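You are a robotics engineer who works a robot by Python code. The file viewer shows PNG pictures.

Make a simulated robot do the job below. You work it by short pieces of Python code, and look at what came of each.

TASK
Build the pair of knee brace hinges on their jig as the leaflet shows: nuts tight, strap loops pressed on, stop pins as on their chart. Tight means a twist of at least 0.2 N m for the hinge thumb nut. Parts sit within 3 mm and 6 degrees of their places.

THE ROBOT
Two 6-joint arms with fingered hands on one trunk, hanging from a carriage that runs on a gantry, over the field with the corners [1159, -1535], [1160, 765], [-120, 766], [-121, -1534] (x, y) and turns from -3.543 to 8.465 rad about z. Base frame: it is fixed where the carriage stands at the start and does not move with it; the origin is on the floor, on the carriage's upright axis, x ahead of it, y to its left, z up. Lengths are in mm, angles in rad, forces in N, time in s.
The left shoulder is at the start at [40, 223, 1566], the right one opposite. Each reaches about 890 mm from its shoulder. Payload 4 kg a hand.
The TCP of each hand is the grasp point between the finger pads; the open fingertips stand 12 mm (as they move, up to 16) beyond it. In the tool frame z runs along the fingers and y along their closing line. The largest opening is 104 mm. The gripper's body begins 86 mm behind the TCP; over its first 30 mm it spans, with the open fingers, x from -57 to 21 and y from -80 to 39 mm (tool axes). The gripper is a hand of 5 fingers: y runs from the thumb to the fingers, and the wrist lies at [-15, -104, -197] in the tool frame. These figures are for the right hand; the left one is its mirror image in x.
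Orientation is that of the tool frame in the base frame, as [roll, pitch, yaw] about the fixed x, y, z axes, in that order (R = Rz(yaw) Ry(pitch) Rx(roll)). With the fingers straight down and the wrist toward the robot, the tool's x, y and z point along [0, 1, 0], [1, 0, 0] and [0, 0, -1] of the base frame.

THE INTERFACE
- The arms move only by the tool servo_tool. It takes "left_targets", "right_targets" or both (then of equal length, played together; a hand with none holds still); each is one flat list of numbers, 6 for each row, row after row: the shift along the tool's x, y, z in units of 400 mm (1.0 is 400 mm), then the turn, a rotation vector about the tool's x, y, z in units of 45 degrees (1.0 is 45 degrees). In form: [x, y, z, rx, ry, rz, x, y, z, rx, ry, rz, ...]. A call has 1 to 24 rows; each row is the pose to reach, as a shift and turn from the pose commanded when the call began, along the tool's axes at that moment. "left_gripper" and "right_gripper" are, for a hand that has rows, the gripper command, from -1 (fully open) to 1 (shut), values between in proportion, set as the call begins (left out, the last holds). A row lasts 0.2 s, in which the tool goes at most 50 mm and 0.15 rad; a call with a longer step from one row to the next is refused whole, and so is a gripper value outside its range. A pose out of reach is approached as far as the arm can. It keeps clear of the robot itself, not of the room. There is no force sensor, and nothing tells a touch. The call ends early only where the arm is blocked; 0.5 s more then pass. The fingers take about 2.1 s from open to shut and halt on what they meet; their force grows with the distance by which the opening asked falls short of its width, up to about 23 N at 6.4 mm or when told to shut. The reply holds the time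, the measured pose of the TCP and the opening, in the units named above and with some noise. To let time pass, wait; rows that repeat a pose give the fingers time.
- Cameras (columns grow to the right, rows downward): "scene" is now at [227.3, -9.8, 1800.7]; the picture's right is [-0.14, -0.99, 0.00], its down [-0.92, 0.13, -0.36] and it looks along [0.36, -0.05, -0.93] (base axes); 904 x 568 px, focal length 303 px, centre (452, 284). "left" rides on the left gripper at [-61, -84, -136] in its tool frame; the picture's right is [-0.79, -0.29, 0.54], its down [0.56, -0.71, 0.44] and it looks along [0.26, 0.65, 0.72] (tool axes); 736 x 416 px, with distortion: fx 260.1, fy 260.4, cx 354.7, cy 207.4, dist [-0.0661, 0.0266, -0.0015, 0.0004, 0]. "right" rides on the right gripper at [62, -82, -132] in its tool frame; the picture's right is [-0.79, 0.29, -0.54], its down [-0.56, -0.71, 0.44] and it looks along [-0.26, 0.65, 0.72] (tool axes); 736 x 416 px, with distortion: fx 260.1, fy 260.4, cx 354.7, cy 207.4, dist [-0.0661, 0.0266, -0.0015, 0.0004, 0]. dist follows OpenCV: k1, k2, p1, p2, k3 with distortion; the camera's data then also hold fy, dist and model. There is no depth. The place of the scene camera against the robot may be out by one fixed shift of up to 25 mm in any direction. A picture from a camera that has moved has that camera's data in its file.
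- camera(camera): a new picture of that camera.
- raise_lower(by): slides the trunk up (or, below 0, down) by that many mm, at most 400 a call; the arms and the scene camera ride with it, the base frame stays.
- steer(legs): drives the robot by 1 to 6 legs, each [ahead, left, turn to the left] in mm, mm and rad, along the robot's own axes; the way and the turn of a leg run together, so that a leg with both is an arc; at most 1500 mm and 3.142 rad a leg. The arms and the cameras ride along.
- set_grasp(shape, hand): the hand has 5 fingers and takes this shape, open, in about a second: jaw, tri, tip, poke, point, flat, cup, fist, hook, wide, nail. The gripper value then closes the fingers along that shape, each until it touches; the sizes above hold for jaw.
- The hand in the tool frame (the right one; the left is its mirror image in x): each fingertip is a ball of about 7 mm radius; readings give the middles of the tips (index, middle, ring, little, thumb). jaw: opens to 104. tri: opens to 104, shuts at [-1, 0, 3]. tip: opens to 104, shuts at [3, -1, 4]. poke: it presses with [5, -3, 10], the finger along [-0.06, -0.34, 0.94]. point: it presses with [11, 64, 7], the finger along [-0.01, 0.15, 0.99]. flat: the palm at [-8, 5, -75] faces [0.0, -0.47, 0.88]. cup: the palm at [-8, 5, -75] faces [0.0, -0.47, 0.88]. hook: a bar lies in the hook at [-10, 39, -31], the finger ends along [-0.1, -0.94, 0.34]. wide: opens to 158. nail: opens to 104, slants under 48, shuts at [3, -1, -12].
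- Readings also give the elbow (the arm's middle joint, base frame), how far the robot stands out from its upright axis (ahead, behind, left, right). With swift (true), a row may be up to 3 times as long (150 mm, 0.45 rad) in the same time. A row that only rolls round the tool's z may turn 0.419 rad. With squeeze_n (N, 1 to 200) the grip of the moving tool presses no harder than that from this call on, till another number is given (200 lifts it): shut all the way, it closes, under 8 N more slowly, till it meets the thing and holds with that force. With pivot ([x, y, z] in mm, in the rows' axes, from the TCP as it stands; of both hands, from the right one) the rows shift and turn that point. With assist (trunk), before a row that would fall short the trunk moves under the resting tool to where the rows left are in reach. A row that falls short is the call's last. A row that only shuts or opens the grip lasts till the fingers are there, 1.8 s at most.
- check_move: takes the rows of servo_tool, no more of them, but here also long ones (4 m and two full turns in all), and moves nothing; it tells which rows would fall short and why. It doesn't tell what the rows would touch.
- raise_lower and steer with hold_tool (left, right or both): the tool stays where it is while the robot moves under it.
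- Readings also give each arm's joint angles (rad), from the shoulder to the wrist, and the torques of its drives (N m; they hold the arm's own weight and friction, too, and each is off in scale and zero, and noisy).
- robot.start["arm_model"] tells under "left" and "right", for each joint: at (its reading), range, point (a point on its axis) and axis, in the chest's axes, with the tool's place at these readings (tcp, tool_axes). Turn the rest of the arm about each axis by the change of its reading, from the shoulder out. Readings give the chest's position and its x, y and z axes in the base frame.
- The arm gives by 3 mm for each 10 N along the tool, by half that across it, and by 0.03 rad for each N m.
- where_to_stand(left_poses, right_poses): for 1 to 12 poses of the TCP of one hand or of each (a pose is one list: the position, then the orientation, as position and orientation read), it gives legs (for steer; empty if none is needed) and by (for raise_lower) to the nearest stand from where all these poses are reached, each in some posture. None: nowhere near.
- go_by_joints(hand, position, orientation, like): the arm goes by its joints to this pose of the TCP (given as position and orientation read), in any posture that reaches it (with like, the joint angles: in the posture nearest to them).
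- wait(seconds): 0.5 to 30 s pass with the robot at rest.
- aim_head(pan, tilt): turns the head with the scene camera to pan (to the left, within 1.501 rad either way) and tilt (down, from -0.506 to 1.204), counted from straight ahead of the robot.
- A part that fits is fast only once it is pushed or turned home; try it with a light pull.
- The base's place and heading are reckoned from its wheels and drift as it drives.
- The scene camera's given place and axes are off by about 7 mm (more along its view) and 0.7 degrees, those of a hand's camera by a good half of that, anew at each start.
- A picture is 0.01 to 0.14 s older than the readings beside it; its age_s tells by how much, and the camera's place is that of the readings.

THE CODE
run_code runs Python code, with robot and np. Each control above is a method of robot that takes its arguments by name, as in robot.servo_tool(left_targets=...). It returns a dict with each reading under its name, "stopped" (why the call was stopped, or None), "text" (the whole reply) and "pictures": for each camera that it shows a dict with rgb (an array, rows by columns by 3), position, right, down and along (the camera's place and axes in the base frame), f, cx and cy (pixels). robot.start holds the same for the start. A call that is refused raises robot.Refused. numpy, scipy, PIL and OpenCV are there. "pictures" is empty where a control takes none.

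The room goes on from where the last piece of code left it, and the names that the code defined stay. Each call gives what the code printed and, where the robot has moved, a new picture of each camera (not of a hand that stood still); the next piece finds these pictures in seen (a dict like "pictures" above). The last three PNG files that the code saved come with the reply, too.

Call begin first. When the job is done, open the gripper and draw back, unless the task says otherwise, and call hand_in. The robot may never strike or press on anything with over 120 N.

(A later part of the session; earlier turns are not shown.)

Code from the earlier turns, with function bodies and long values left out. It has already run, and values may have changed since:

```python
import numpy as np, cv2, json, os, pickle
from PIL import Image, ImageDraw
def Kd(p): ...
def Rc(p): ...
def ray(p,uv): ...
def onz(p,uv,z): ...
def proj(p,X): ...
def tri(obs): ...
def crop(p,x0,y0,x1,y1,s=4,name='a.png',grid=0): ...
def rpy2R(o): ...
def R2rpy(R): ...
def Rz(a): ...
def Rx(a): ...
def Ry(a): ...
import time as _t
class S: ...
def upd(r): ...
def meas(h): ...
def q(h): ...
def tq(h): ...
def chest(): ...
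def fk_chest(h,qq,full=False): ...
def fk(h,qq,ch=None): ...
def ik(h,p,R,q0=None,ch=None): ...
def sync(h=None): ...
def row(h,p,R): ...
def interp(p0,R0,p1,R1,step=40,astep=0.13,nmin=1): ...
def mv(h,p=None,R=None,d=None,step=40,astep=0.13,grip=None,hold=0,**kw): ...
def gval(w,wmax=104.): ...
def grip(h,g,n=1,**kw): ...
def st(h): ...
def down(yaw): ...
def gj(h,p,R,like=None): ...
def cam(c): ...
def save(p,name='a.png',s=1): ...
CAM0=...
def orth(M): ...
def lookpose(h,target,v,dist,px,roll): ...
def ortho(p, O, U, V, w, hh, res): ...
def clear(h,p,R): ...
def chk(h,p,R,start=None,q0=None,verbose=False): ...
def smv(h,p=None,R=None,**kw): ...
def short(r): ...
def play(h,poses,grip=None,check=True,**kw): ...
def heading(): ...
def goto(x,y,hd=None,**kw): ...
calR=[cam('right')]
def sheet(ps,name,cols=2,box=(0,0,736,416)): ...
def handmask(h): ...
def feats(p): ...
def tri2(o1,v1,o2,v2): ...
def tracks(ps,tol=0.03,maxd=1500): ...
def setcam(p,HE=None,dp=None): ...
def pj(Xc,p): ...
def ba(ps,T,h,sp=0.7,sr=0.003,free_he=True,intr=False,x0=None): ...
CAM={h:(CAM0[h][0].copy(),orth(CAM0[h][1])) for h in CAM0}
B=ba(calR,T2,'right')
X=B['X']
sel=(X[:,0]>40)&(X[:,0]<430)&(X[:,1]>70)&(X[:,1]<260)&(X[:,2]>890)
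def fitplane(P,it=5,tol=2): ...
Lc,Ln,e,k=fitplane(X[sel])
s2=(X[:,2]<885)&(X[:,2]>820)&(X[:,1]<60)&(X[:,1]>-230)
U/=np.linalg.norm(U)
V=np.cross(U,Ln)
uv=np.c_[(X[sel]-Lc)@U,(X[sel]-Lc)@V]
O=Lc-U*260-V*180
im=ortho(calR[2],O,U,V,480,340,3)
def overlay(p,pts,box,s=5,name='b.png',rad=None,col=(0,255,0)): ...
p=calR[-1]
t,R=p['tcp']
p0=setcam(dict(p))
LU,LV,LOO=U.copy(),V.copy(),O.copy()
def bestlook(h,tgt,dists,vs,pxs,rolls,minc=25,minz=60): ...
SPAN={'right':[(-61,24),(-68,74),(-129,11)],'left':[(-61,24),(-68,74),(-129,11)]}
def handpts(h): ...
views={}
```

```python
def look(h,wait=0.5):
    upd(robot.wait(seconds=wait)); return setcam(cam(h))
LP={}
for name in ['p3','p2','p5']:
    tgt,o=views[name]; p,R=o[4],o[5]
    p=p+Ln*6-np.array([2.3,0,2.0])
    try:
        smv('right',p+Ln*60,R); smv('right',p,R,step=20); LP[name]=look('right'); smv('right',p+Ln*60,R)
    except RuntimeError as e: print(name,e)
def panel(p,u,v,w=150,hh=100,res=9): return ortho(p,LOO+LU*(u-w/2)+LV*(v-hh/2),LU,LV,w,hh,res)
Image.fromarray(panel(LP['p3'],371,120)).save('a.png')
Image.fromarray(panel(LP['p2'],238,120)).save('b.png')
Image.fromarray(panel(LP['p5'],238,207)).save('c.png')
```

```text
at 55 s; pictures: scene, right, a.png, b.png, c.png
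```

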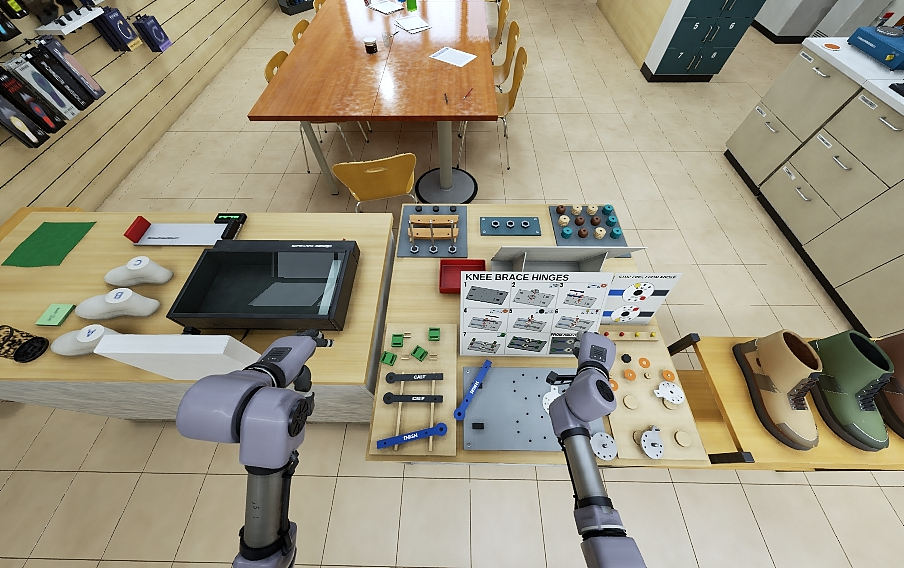

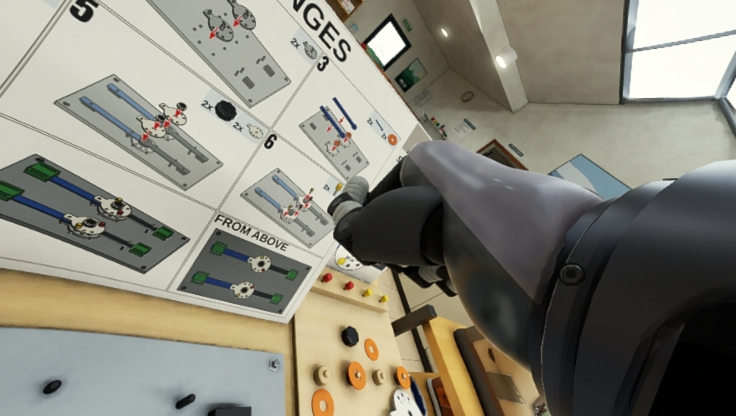

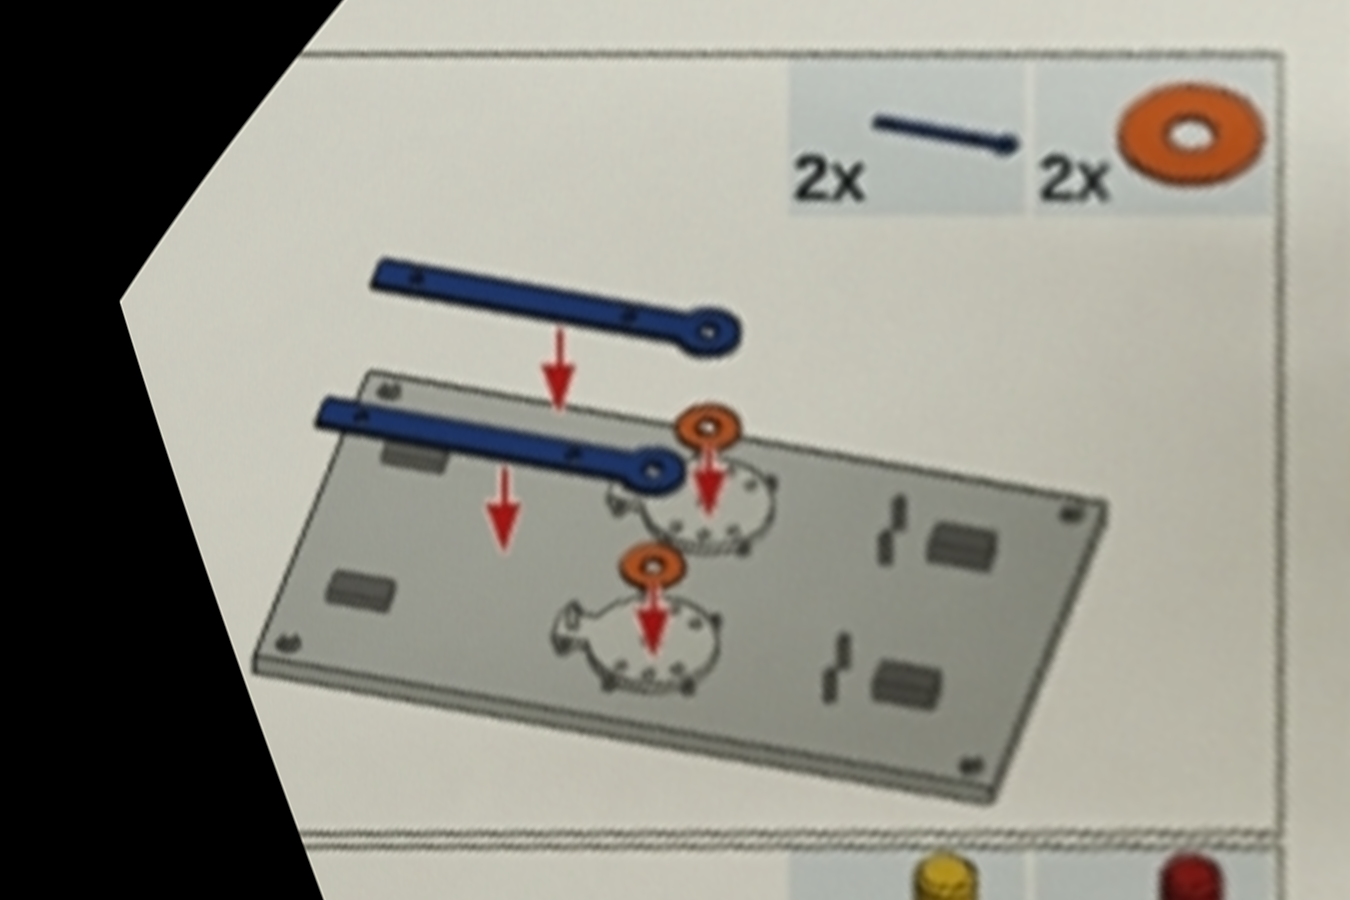

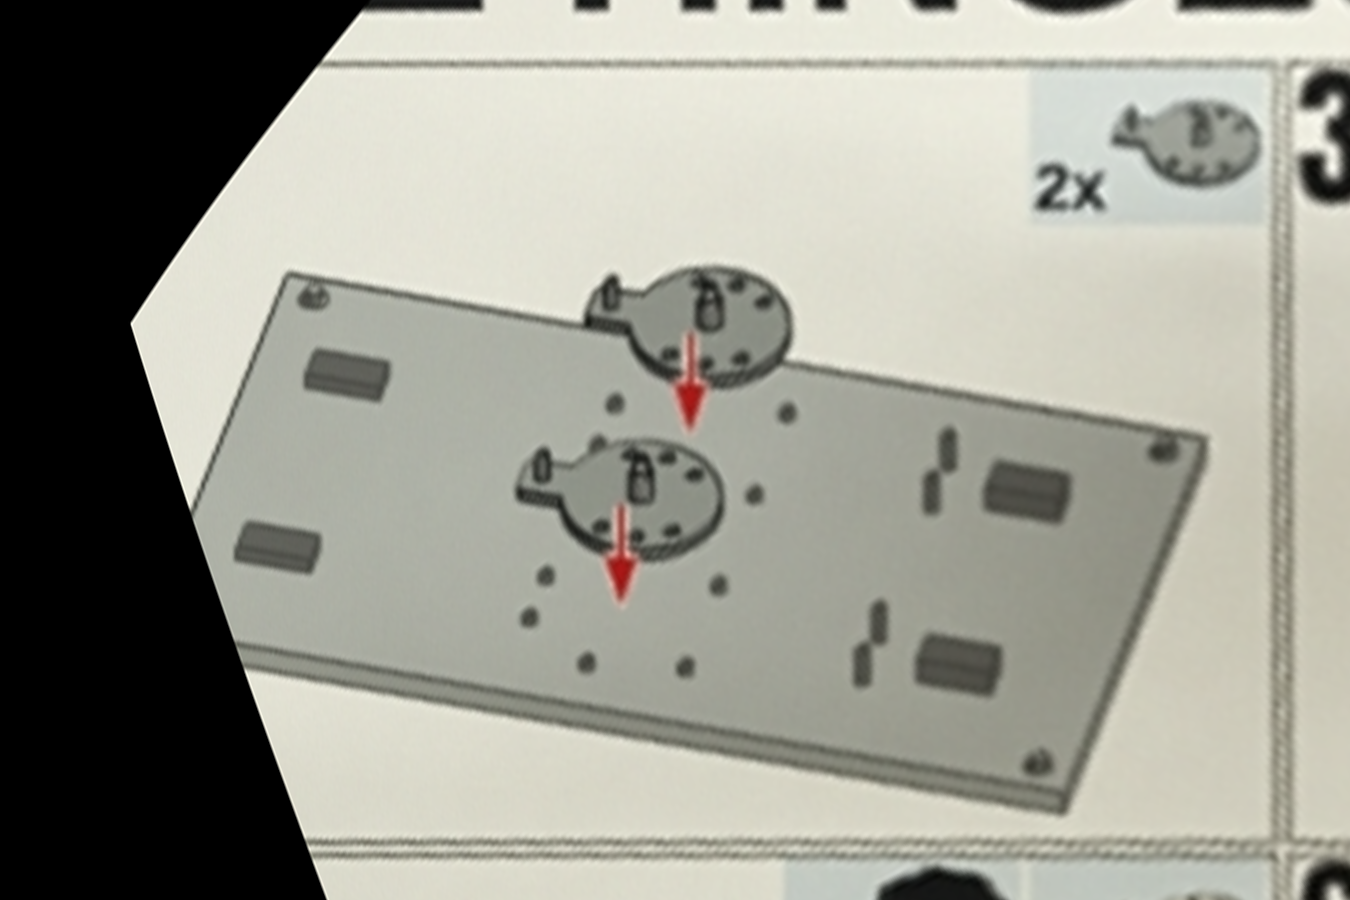

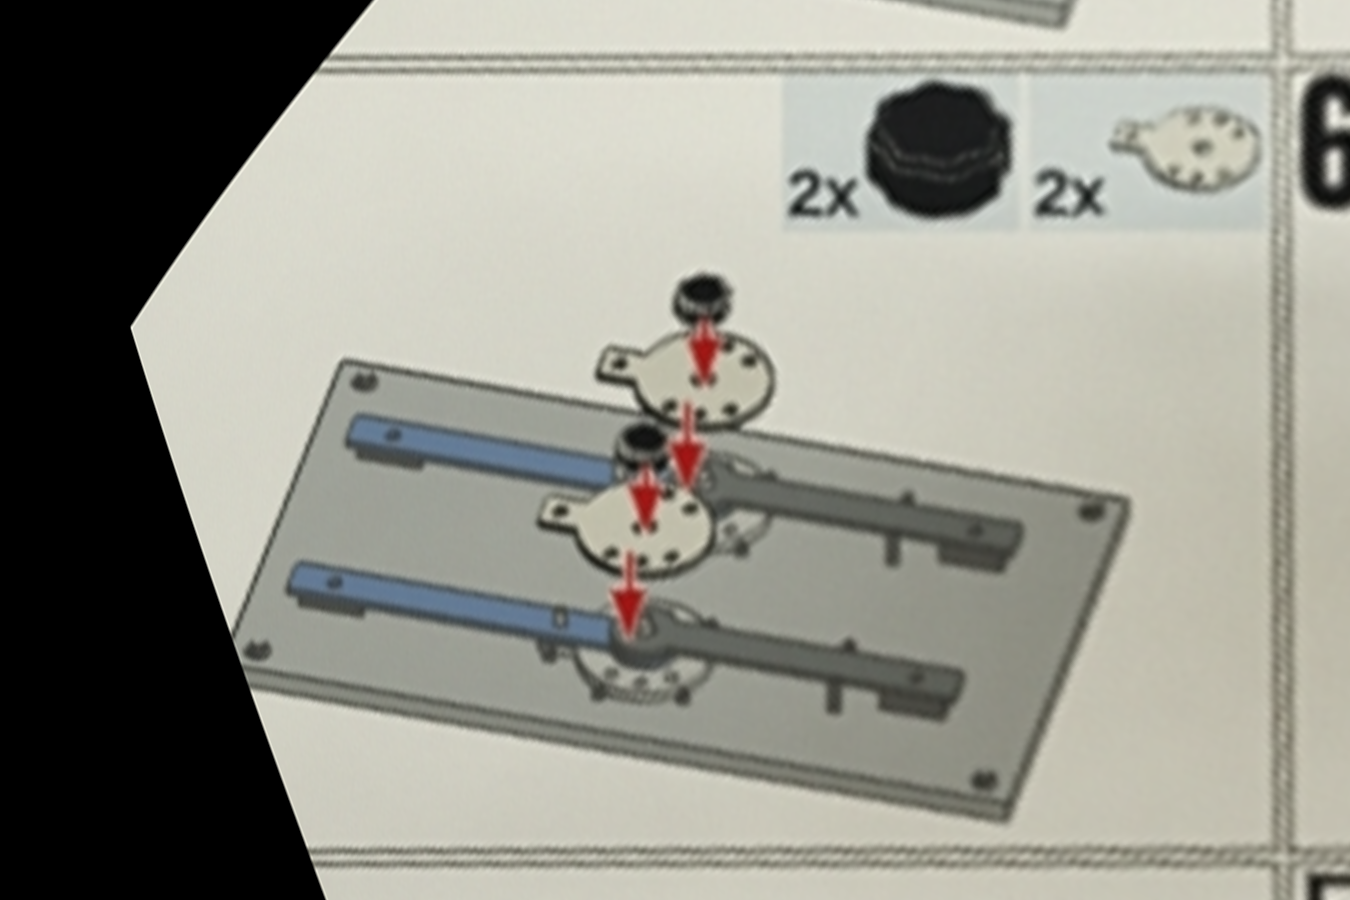

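```python
for name in ['p4','p9','p6']:
    tgt,o=views[name]; p,R=o[4],o[5]
    p=p+Ln*6-np.array([2.3,0,2.0])
    try:
        smv('right',p+Ln*60,R); smv('right',p,R,step=20); LP[name]=look('right'); smv('right',p+Ln*60,R)
    except RuntimeError as e: print(name,e)
Image.fromarray(np.vstack([panel(LP['p4'],104,207,hh=92,res=8),panel(LP['p4'],104,294,hh=92,res=8)])).save('a.png')
Image.fromarray(np.vstack([panel(LP['p6'],371,207,hh=92,res=8),panel(LP['p6'],371,294,hh=92,res=8)])).save('b.png')
Image.fromarray(panel(LP['p5'],238,294)).save('c.png')
```

```text
at 68 s; pictures: scene, right, a.png, b.png, c.png
```

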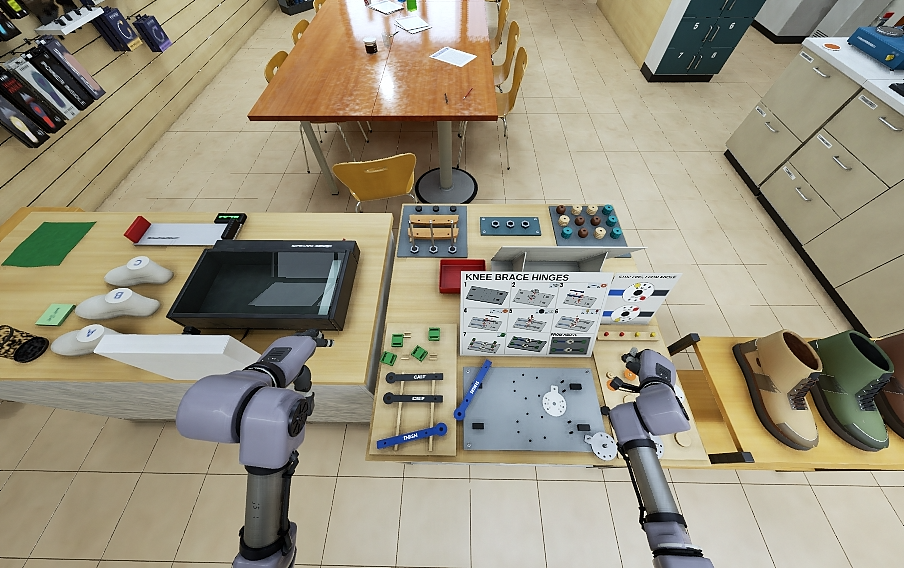

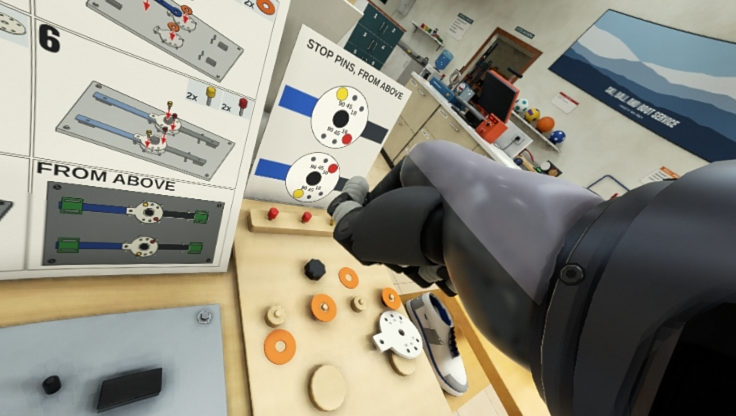

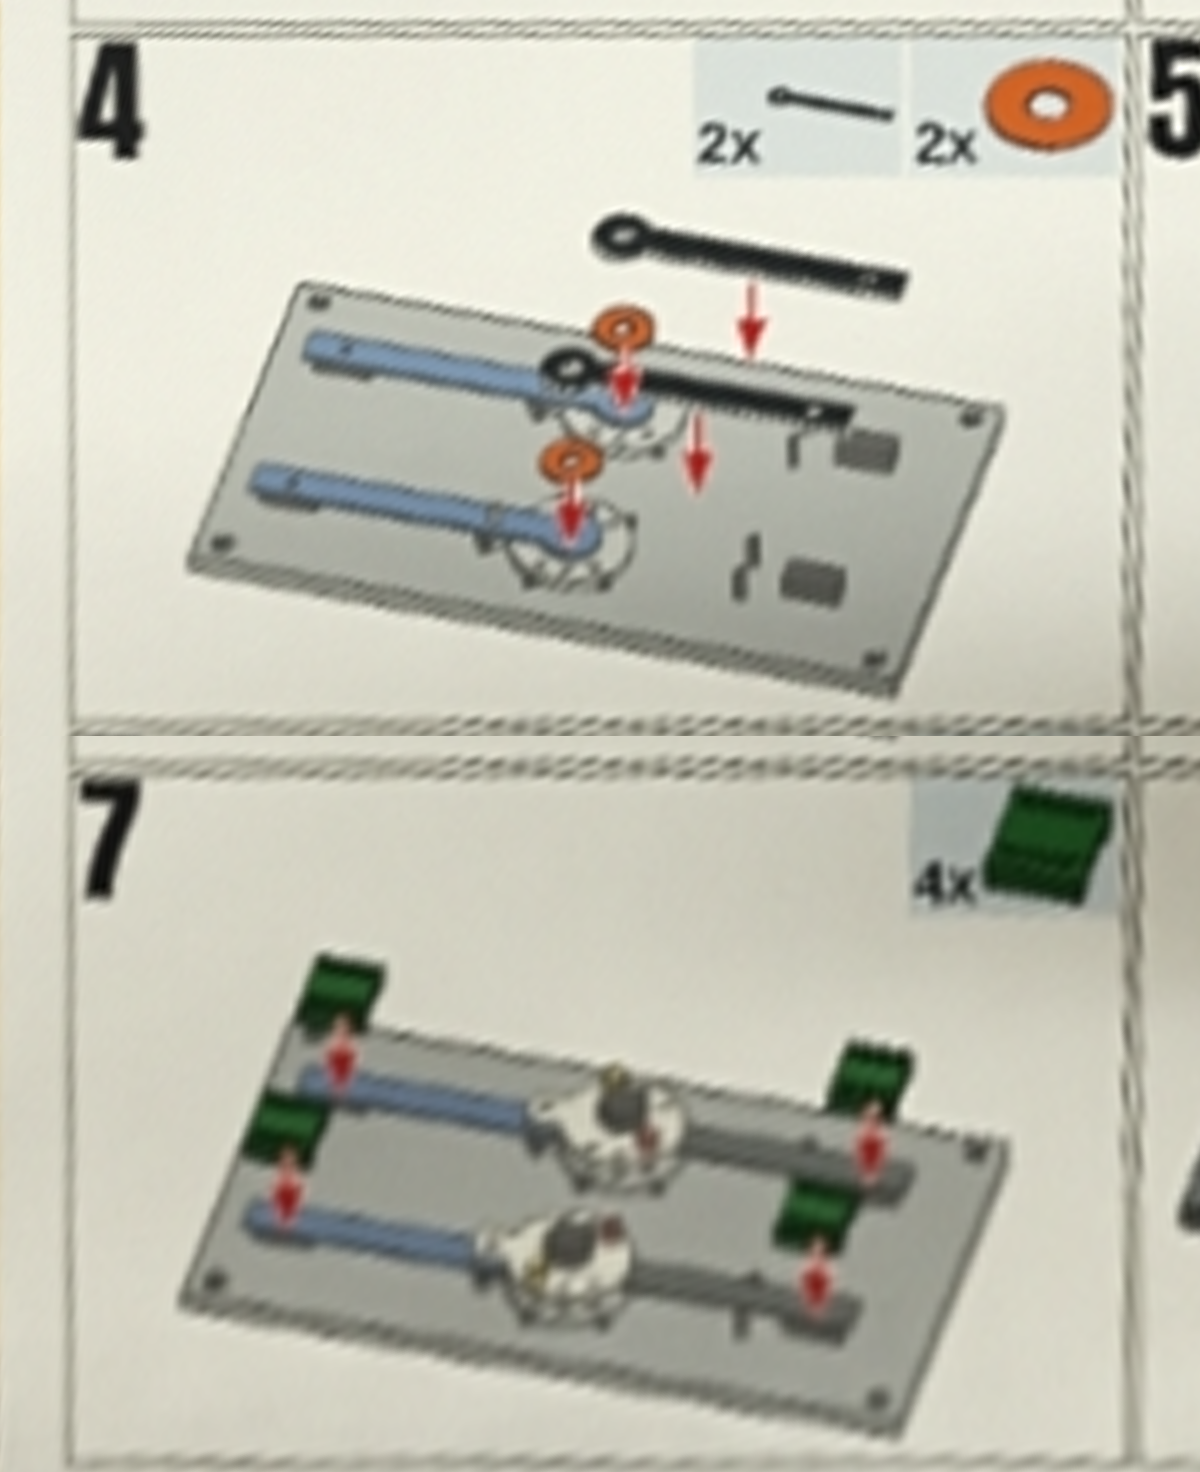

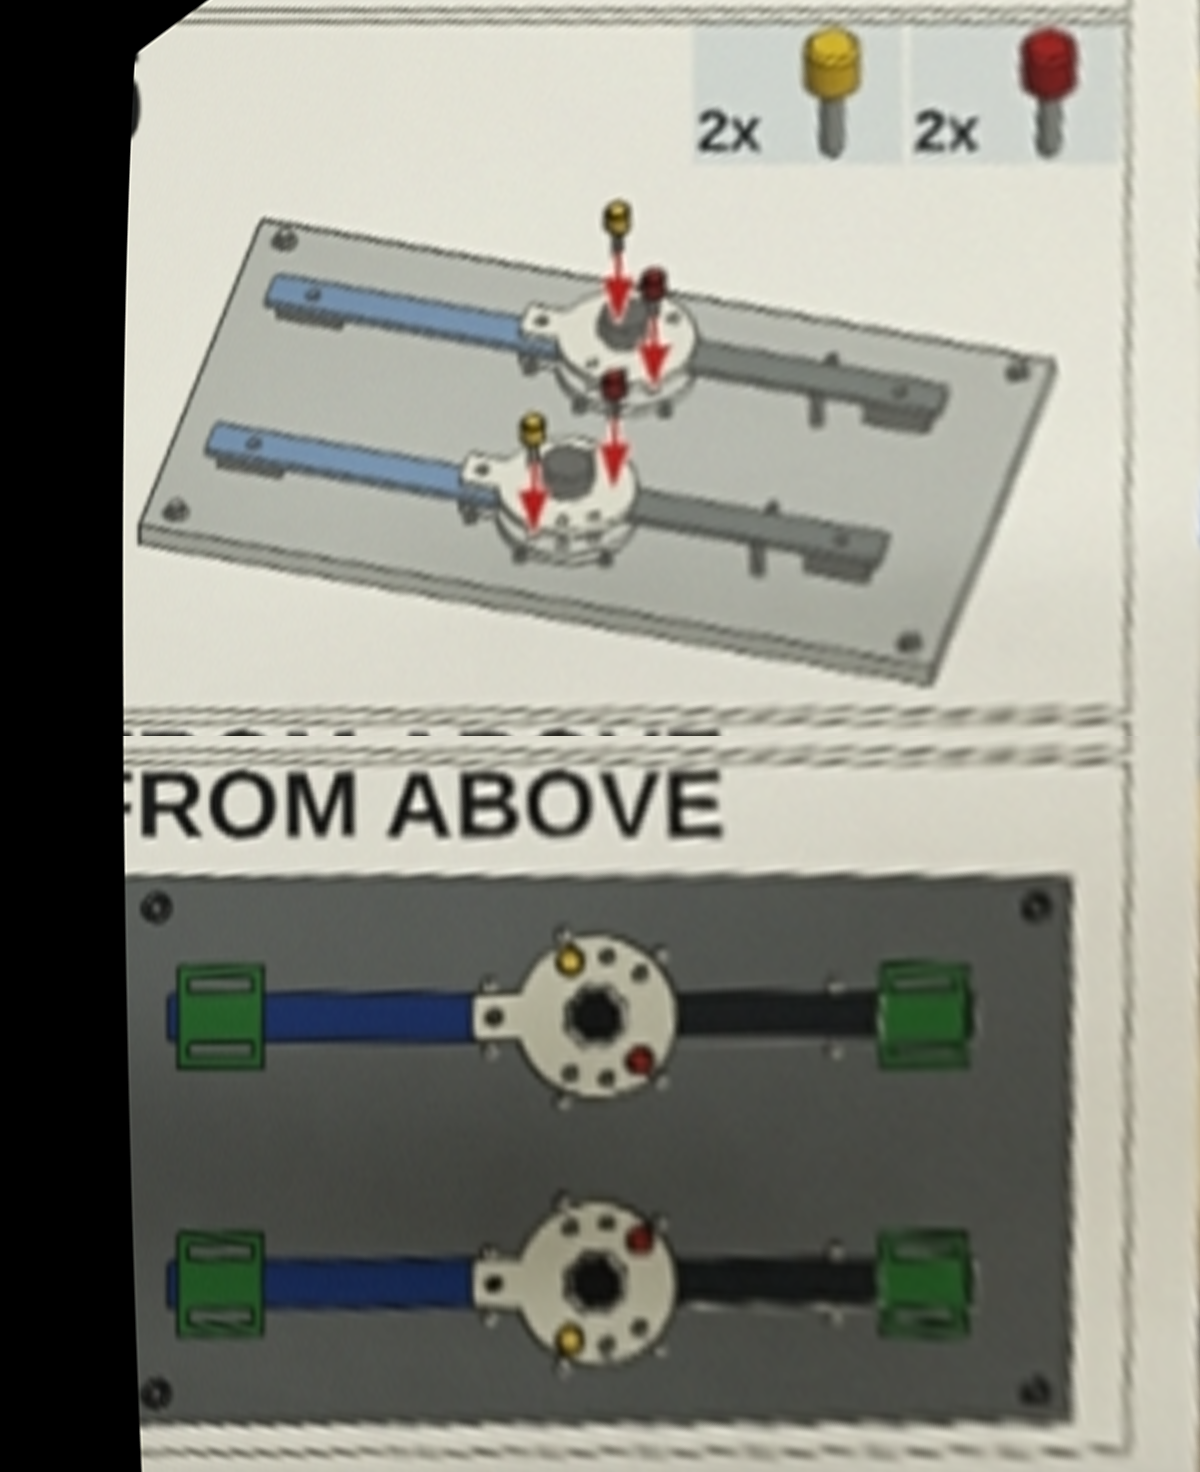

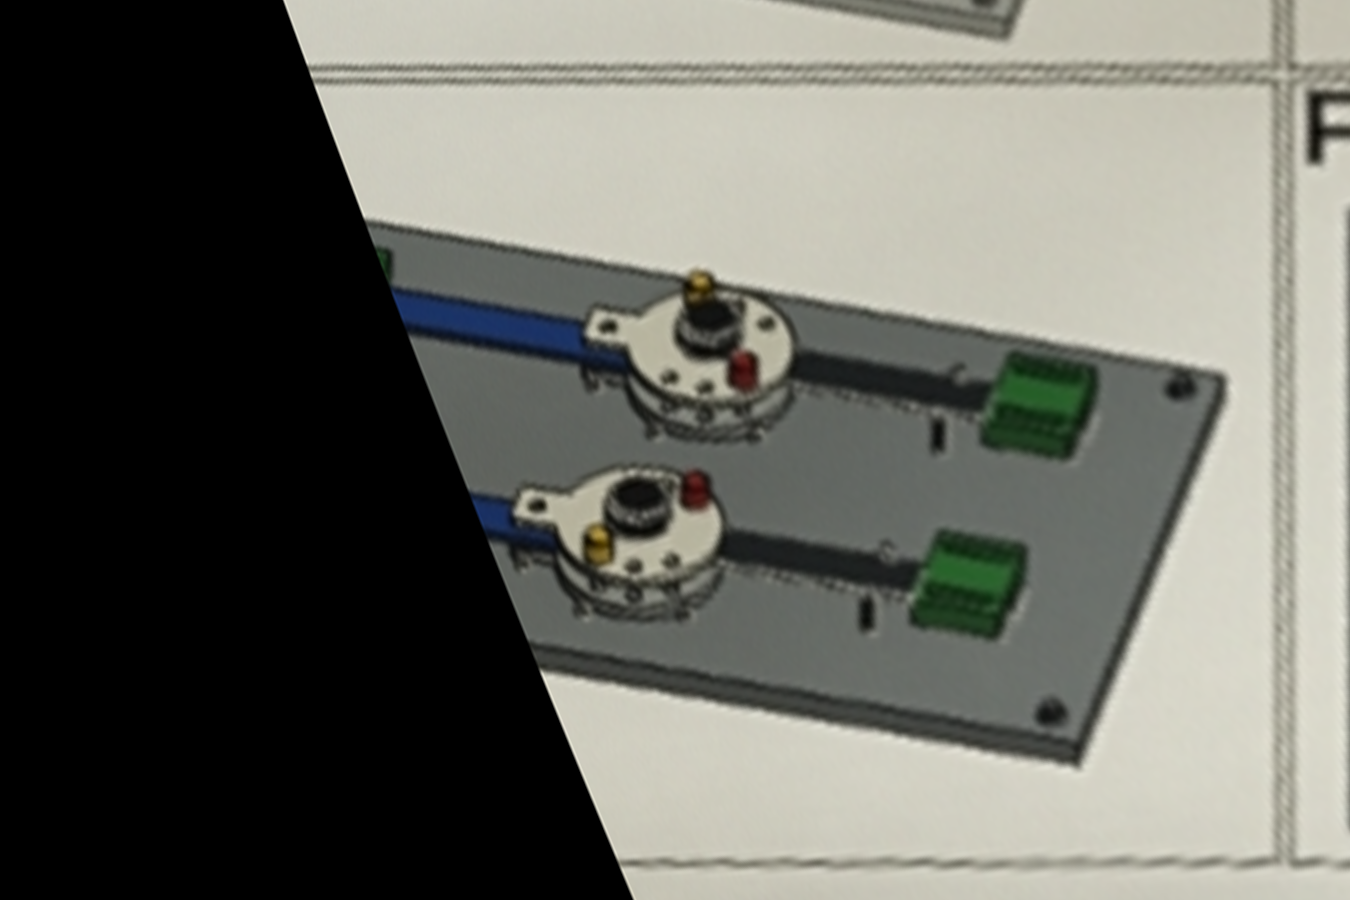

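```python
TV=[]
smv('right',[450,-80,1080],down(90))
for tgt in [(540,30,865),(560,-70,865),(560,-170,865),(430,-190,865),(330,-60,865),(240,-140,865),(230,-20,865)]:
    done=False
    for roll in (0,20,-20,40):
        p,R=lookpose('right',np.array(tgt),(0,0.15,-1),235,(210,220),roll); c=clear('right',p,R); qq,e=ik('right',p,R)
        if c[0]>25 and c[1]>40 and e<.5 and qq[1]>-0.12:
            try: smv('right',p,R); TV.append(look('right')); done=True; print(tgt,roll,p,np.round(c),qq); break
            except RuntimeError as e: pass
    if not done: print('none',tgt,p,c,qq)
sheet(TV,'a.png',3,(0,0,480,416))
```

```text
none (540, 30, 865) [616.51 -15.47 934.58] (np.float64(83.75266781453675), np.float64(62.833683351550576)) [ 0.67  0.44  0.    0.24  0.25 -0.63  0.28]
(560, -70, 865) 0 [640.88 -58.82 943.08] [132.  70.] [ 0.44  0.55  0.    0.6   0.64 -0.76 -0.57]
(560, -170, 865) 0 [ 640.88 -158.82  943.08] [219.  70.] [-0.07  0.69  0.    1.14  0.73 -0.77 -0.3 ]
(430, -190, 865) 0 [ 510.88 -178.82  943.08] [236.  70.] [-0.29  0.51  0.    1.55  0.35 -0.89  0.04]
(330, -60, 865) 0 [410.88 -48.82 943.08] [124.  70.] [ 0.1   0.19  0.    1.29  0.06 -1.02 -0.03]
(240, -140, 865) 0 [ 320.88 -128.82  943.08] [193.  70.] [-0.15 -0.01  0.    1.59 -0.16 -1.06  0.02]
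(230, -20, 865) 0 [310.88  -8.82 943.08] [89. 70.] [ 0.21 -0.03  0.    1.18 -0.18 -1.01  0.05]
at 81 s; pictures: scene, right, a.png
```

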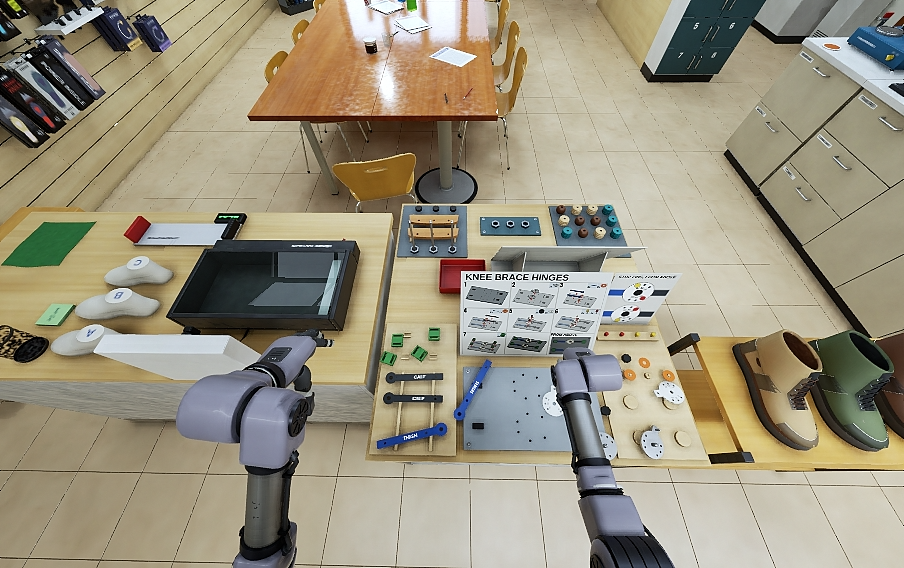

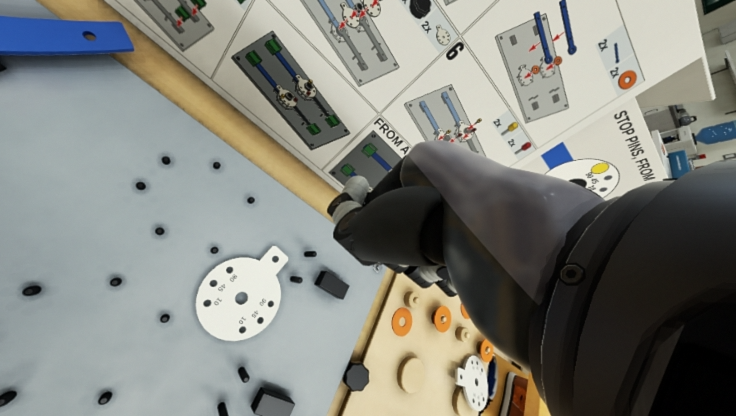

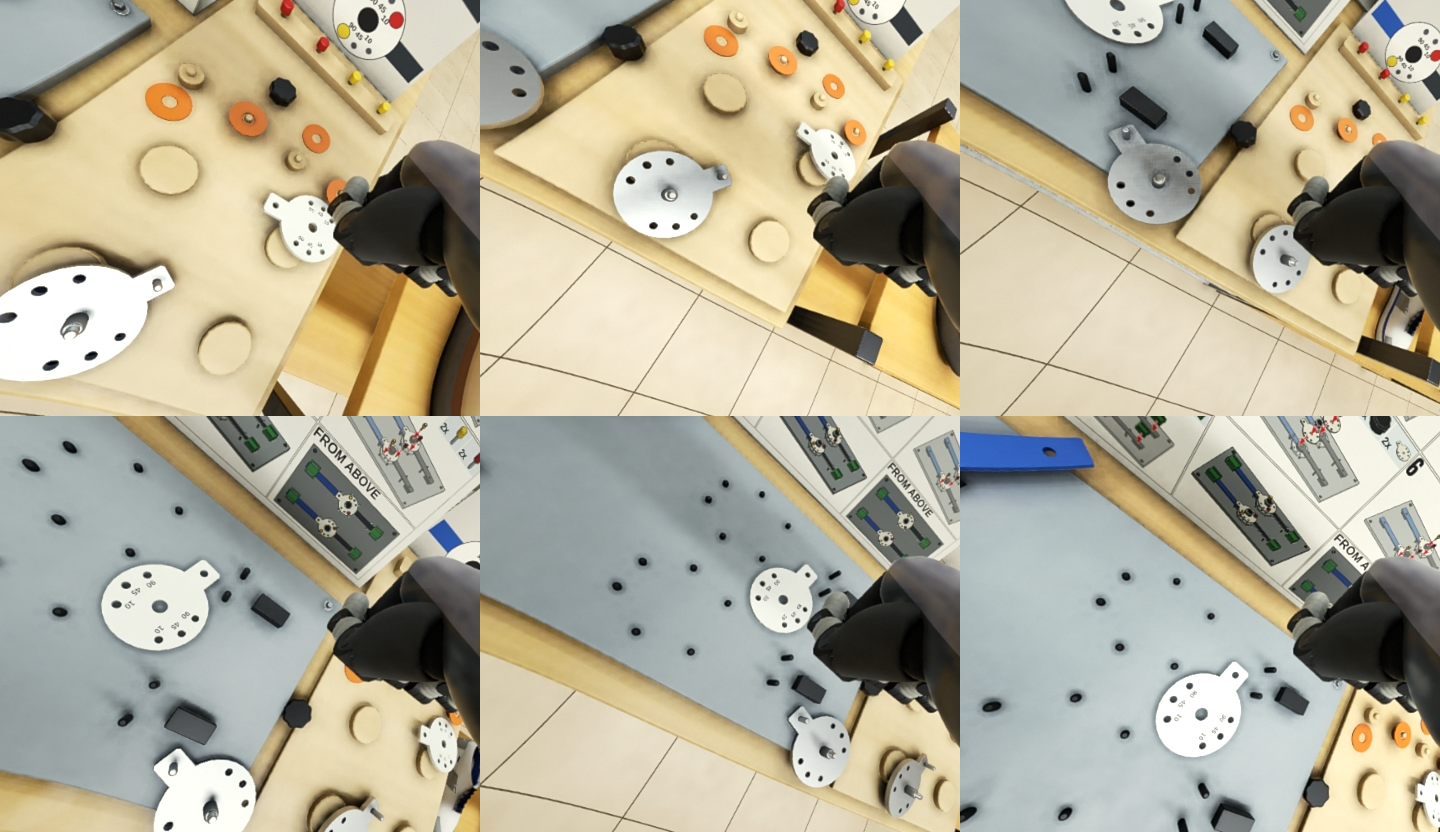

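```python
lib7=r'''
def top(p,x0,x1,y0,y1,z,res=4):
    return ortho(p,[x0,y1,z],[1,0,0],[0,-1,0],x1-x0,y1-y0,res)
def gridded(im,x0,y1,res,g=20,label=None):
    c=Image.fromarray(im); d=ImageDraw.Draw(c); w,h=c.size
    xs=np.arange(np.ceil(x0/g)*g,x0+w/res,g); ys=np.arange(np.floor(y1/g)*g,y1-h/res,-g)
    for x in xs:
        X=(x-x0)*res; d.text((X-8,1),str(int(x)),fill=(255,0,0))
        for y in ys:
            Y=(y1-y)*res; d.line([(X-3,Y),(X+3,Y)],fill=(255,0,255)); d.line([(X,Y-3),(X,Y+3)],fill=(255,0,255))
    for y in ys: d.text((1,(y1-y)*res-5),str(int(y)),fill=(255,0,0))
    if label: d.text((30,14),label,fill=(0,0,255))
    return c
def tops(ps,x0,x1,y0,y1,z,res=4,name='a.png',cols=None,g=20,draw=None):
    ims=[]
    for p in ps:
        c=gridded(top(p,x0,x1,y0,y1,z,res),x0,y1,res,g,'#%d z=%.1f'%(p['id'],z))
        if draw:
            d=ImageDraw.Draw(c)
            for L in draw:
                L=np.array(L,float).reshape(-1,3); o=p['position']; Q=o+(L-o)*((z-o[2])/(L[:,2]-o[2]))[:,None]
                pts=[((a-x0)*res,(y1-b)*res) for a,b,_ in Q]
                if len(pts)==1: d.ellipse([pts[0][0]-2,pts[0][1]-2,pts[0][0]+2,pts[0][1]+2],fill=(0,255,0))
                else: d.line(pts,fill=(0,255,0))
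        ims.append(np.array(c))
    cols=cols or len(ims)
    while len(ims)%cols: ims.append(ims[0]*0)
    Image.fromarray(np.vstack([np.hstack(ims[i:i+cols]) for i in range(0,len(ims),cols)])).save(name)
def circ(c,r,n=40): 
    t=np.linspace(0,2*np.pi,n); return np.array(c,float)+np.c_[r*np.cos(t),r*np.sin(t),0*t]
'''
open('lib7.py','w').write(lib7); exec(lib7)
allR=calR+TV+[LP['p6'],LP['p9'],LP['p4']]
for p in allR: setcam(p)
t0=_t.time(); T=tracks(allR,tol=0.012); print(len(T),_t.time()-t0)
B=ba(allR,T,'right'); bad=set(B['pi'][B['r']>0.7]); T2=[t for k,t in enumerate(T) if k not in bad]
B=ba(allR,T2,'right'); print(len(T2),B['g'],np.median(B['r']),np.bincount(B['ci']),_t.time()-t0); print(np.c_[B['D'][:,:3],np.degrees(B['D'][:,3:])])
CAM['right']=B['he']; print(CAM['right'])
for p,d in zip(allR,B['D']): setcam(p,dp=d); p['dp']=d
MAPX=B['X']; MAPT=T2
```

```text
2217 105.14726161956787
1814 [ 0.12 -0.23  0.74 -0.08  0.25 -0.51 -0.   -0.   -0.   -0.  ] 0.1510954491340778 [608 756 836 907 680 600 508 479 227 170 685  18   7  67 380 399 308 266 284 357] 138.19905543327332
[[ 1.12  0.49  0.78  0.02  0.01  0.03]
 [-0.46 -0.62  0.33 -0.09 -0.1   0.02]
 [-0.22 -0.31 -0.76 -0.06  0.18  0.15]
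 [ 0.13 -0.14 -0.64  0.07 -0.03 -0.02]
 [-0.54  0.33 -0.32 -0.04 -0.04  0.05]
 [-0.27 -0.11 -0.07 -0.05 -0.04  0.07]
 [ 0.5  -0.14 -0.21  0.02  0.02  0.06]
 [-0.41  0.29  0.48 -0.01 -0.04  0.04]
 [-0.74 -0.09 -1.01 -0.07 -0.04 -0.03]
 [ 0.59  0.19 -0.24 -0.05 -0.03  0.05]
 [-0.18  0.36  0.94 -0.01  0.06  0.02]
 [-0.16 -0.35  0.47  0.11  0.11 -0.03]
 [ 0.34  0.18  0.14  0.1   0.01 -0.07]
 [-0.93 -0.32 -0.39  0.09  0.01 -0.06]
 [ 1.14  0.06  0.01 -0.05 -0.04 -0.02]
 [ 0.2   0.49  0.28  0.08 -0.09  0.  ]
 [-0.8  -0.66 -0.34  0.06 -0.07 -0.01]
 [ 0.6  -0.14 -0.23 -0.03 -0.07  0.03]
 [ 0.2   0.66 -0.02  0.02  0.03 -0.18]
 [ 0.05 -0.1   0.91  0.06 -0.03  0.09]]
(array([  59.5 ,  -87.81, -145.15]), array([[-0.79, -0.55, -0.26],
       [ 0.28, -0.71,  0.65],
       [-0.54,  0.44,  0.71]]))
at 81 s; pictures: none, as the robot has not moved
```

```python
pickle.dump(dict(CAM=CAM),open('cam.pkl','wb'))
tops([calR[0]],20,460,-230,70,862,3.2,'a.png')
tops([TV[4],TV[5]],160,400,-200,40,862,3.2,'b.png')
tops([TV[0],TV[1]],400,680,-230,130,858,2.8,'c.png')
```

```text
at 81 s; pictures: a.png, b.png, c.png
```

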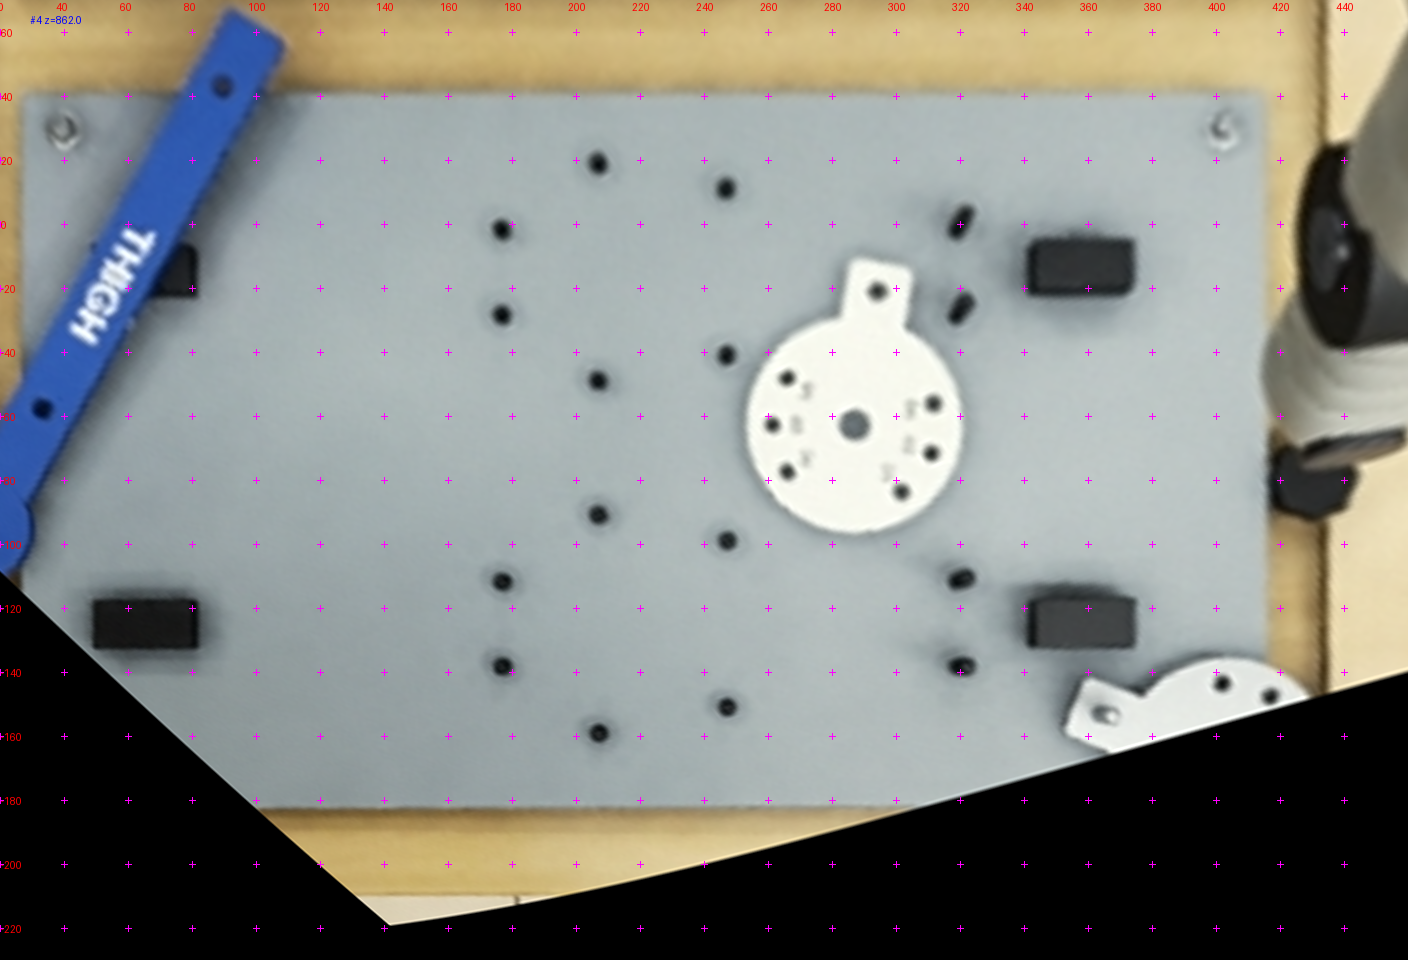

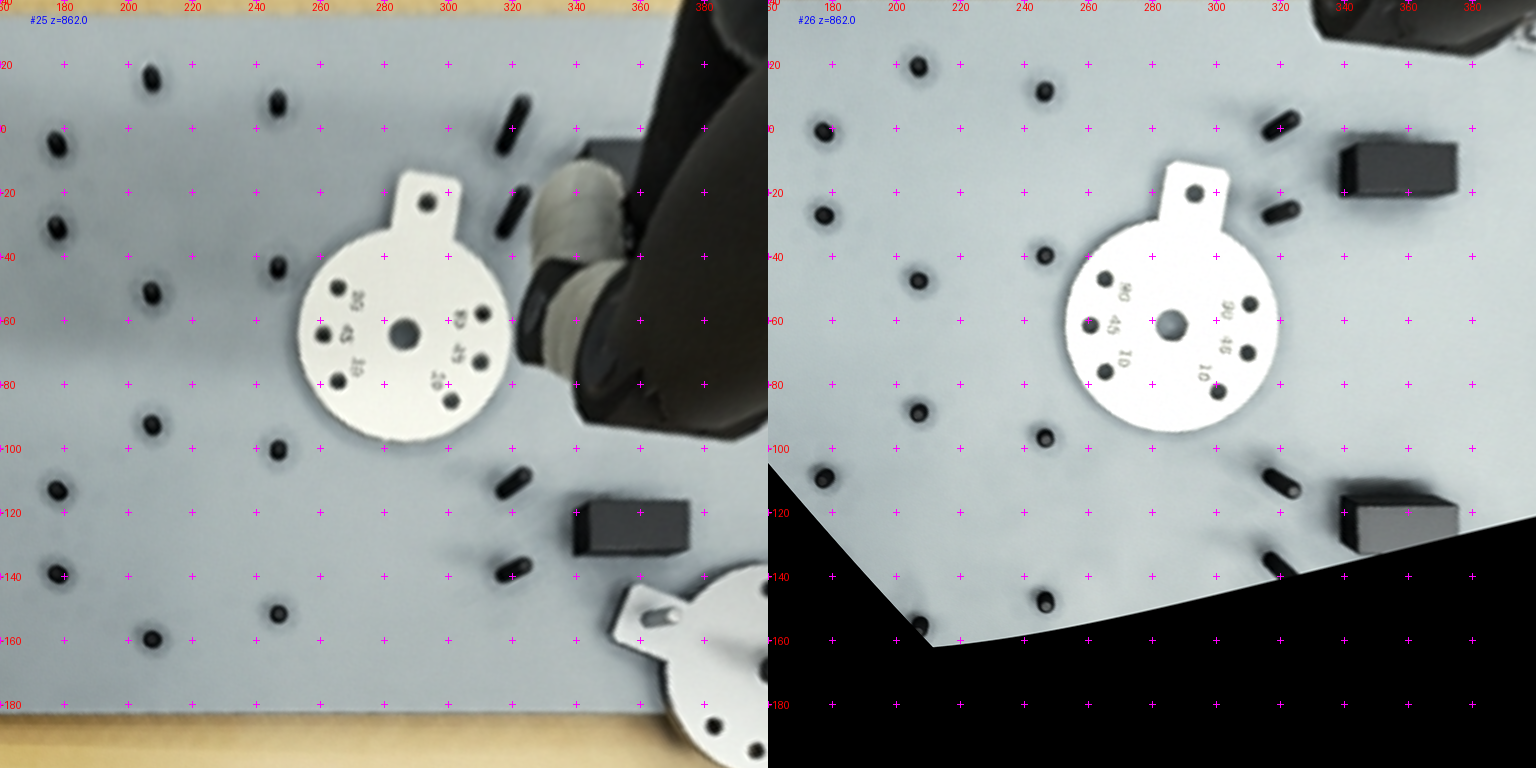

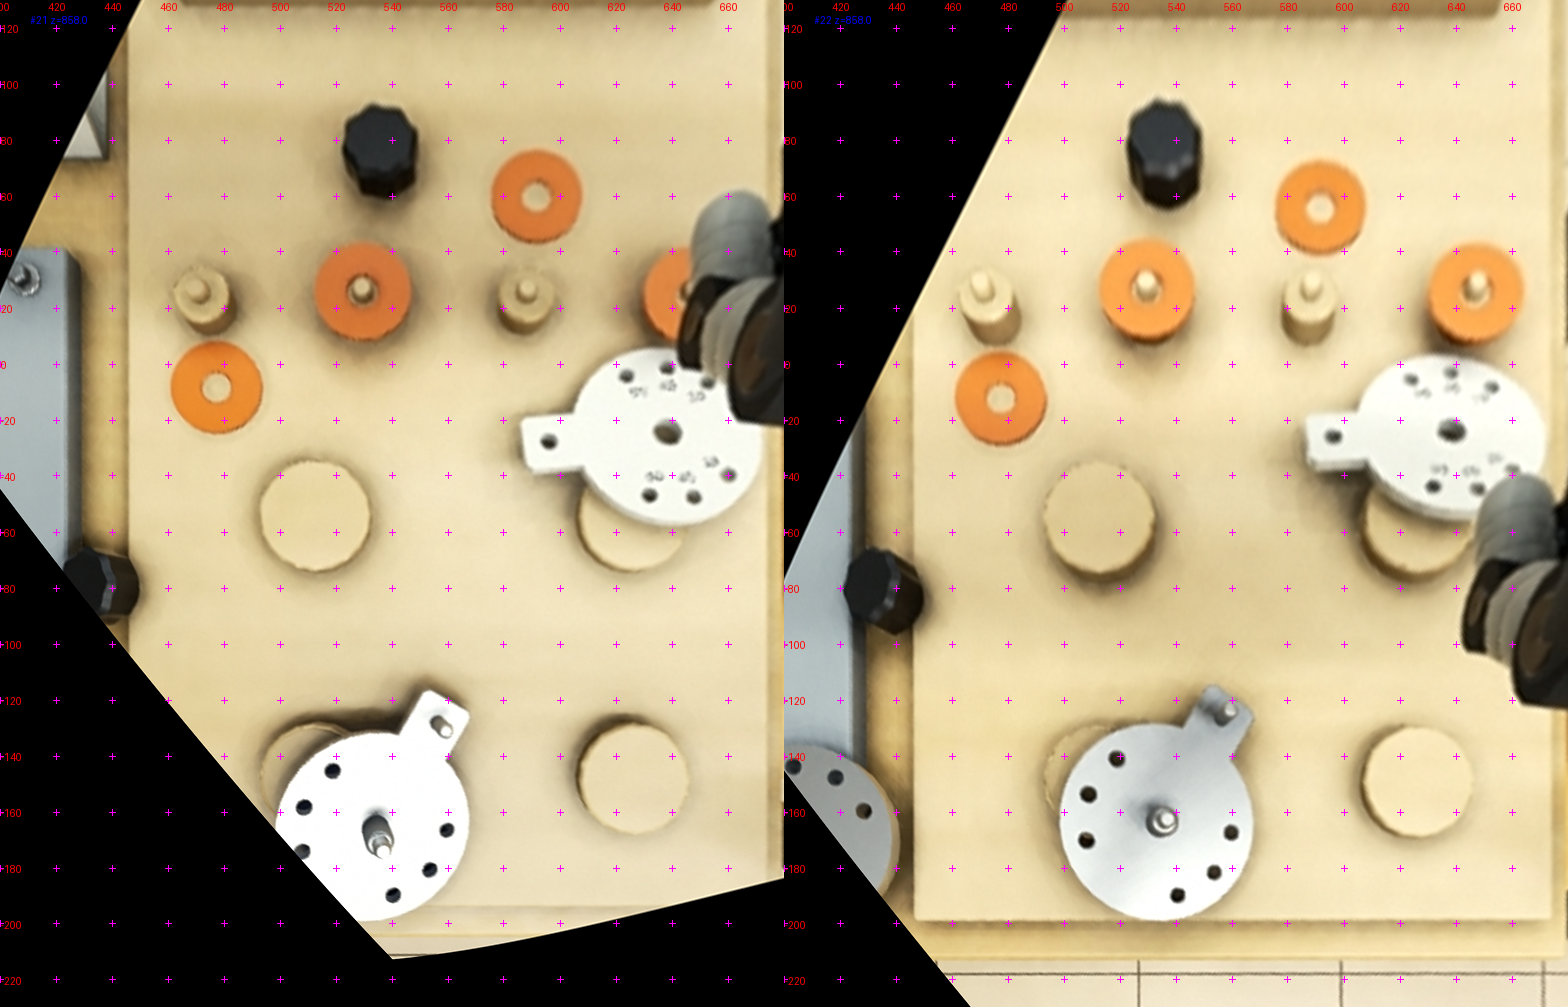

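```python
lib8=r'''
def visible(p,X,margin=6):
    uv=proj(p,X)
    if not(margin<uv[0]<p['rgb'].shape[1]-margin and margin<uv[1]<p['rgb'].shape[0]-margin): return False
    if p['cam']!='scene' and handmask(p['cam'])[int(uv[1]),int(uv[0])]==0: return False
    return True
def spot(p,X,r=5,sign=1,it=3,ch=None,frac=0.5):
    X=np.array(X,float); res=6
    for _ in range(it):
        im=top(p,X[0]-r,X[0]+r,X[1]-r,X[1]+r,X[2],res).astype(float)
        g=(im.mean(2) if ch is None else im@np.array(ch,float))*sign; n=g.shape[0]
        u=(np.arange(n)+.5)/res-r; U,V=np.meshgrid(u,-u); rr=np.hypot(U,V)
        bg=np.median(g[(rr>r*.8)&(rr<r)]); lo=np.percentile(g[rr<r*.8],2)
        w=np.clip((bg-g)/(bg-lo+1e-6),0,1); w=np.clip((w-frac+.2)/.4,0,1)*(rr<r)
        if w.sum()<3: return None
        X=X+[(w*U).sum()/w.sum(),(w*V).sum()/w.sum(),0]
    return X,2*np.sqrt(w.sum()/np.pi)/res,bg-lo
def spot3(ps,X,r=5,sign=1,minel=40,minc=25,**kw):
    X=np.array(X,float)
    for _ in range(2):
        obs=[];ds=[]
        for p in ps:
            v=p['position']-X
            if not visible(p,X) or v[2]/np.linalg.norm(v)<np.sin(np.radians(minel)): continue
            s=spot(p,X,r,sign,**kw)
            if s and s[2]>minc: obs.append((p,proj(p,s[0]))); ds.append(s[1])
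        if len(obs)<2: return X,None,None
        X,e=tri(obs)
        while max(e)>0.8 and len(obs)>3:
            k=int(np.argmax(e)); obs.pop(k); ds.pop(k); X,e=tri(obs)
    return X,round(float(np.median(ds)),1),(len(e),max(e))
'''
open('lib8.py','w').write(lib8); exec(lib8)
ps=calR+TV
PINS=[]
for xy in [(177,-1),(177,-28),(207,19),(207,-49),(247,11),(247,-41),(177,-111),(177,-138),(207,-91),(207,-159),(247,-99),(247,-151)]:
    s=spot3(ps,(*xy,858),6.5,minel=50); PINS.append(s[0]); print(s)
PINS=np.array(PINS)
print('guide')
for xy in [(320,0),(320,-27),(320,-111),(320,-138)]: print(spot3(ps,(*xy,862),9,minel=50))
print('cover')
CH=[]
for xy in [(294,-21),(266,-48),(261,-62),(266,-77),(311,-56),(311,-71),(301,-83)]:
    s=spot3(ps,(*xy,858),4.5,minel=50); CH.append(s[0]); print(s)
print(spot3(ps,(287,-63,858),8,minel=50))
print('base1')
for xy in [(402,-143),(417,-147),(427,-159),(383,-187),(396,-195)]: print(spot3(ps,(*xy,858),4.5,minel=45))
print('base2')
for xy in [(519,-141),(508,-154),(508,-170),(560,-167),(553,-181),(540,-189)]: print(spot3(ps,(*xy,858),5,minel=40))
print('cover2')
for xy in [(596,-26),(624,-5),(638,-2),(653,-7),(632,-45),(648,-46),(660,-39)]: print(spot3(ps,(*xy,858),4.5,minel=35))
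print('washers')
for xy,z in [((477,-8),849),((591,60),849),((529,26),858),((646,25),858)]: print(spot3(ps,(*xy,z),21,minel=35,ch=(0,0,1)))
```

```text
(array([175.78,   0.44, 853.86]), 6.4, (11, 0.21))
Traceback (most recent call last):
  File "code22", line 38, in <module>
    s=spot3(ps,(*xy,858),6.5,minel=50); PINS.append(s[0]); print(s)
IndexError: boolean index did not match indexed array along axis 1; size of axis is 78 but size of corresponding boolean axis is 77
at 81 s; pictures: none, as the robot has not moved
```

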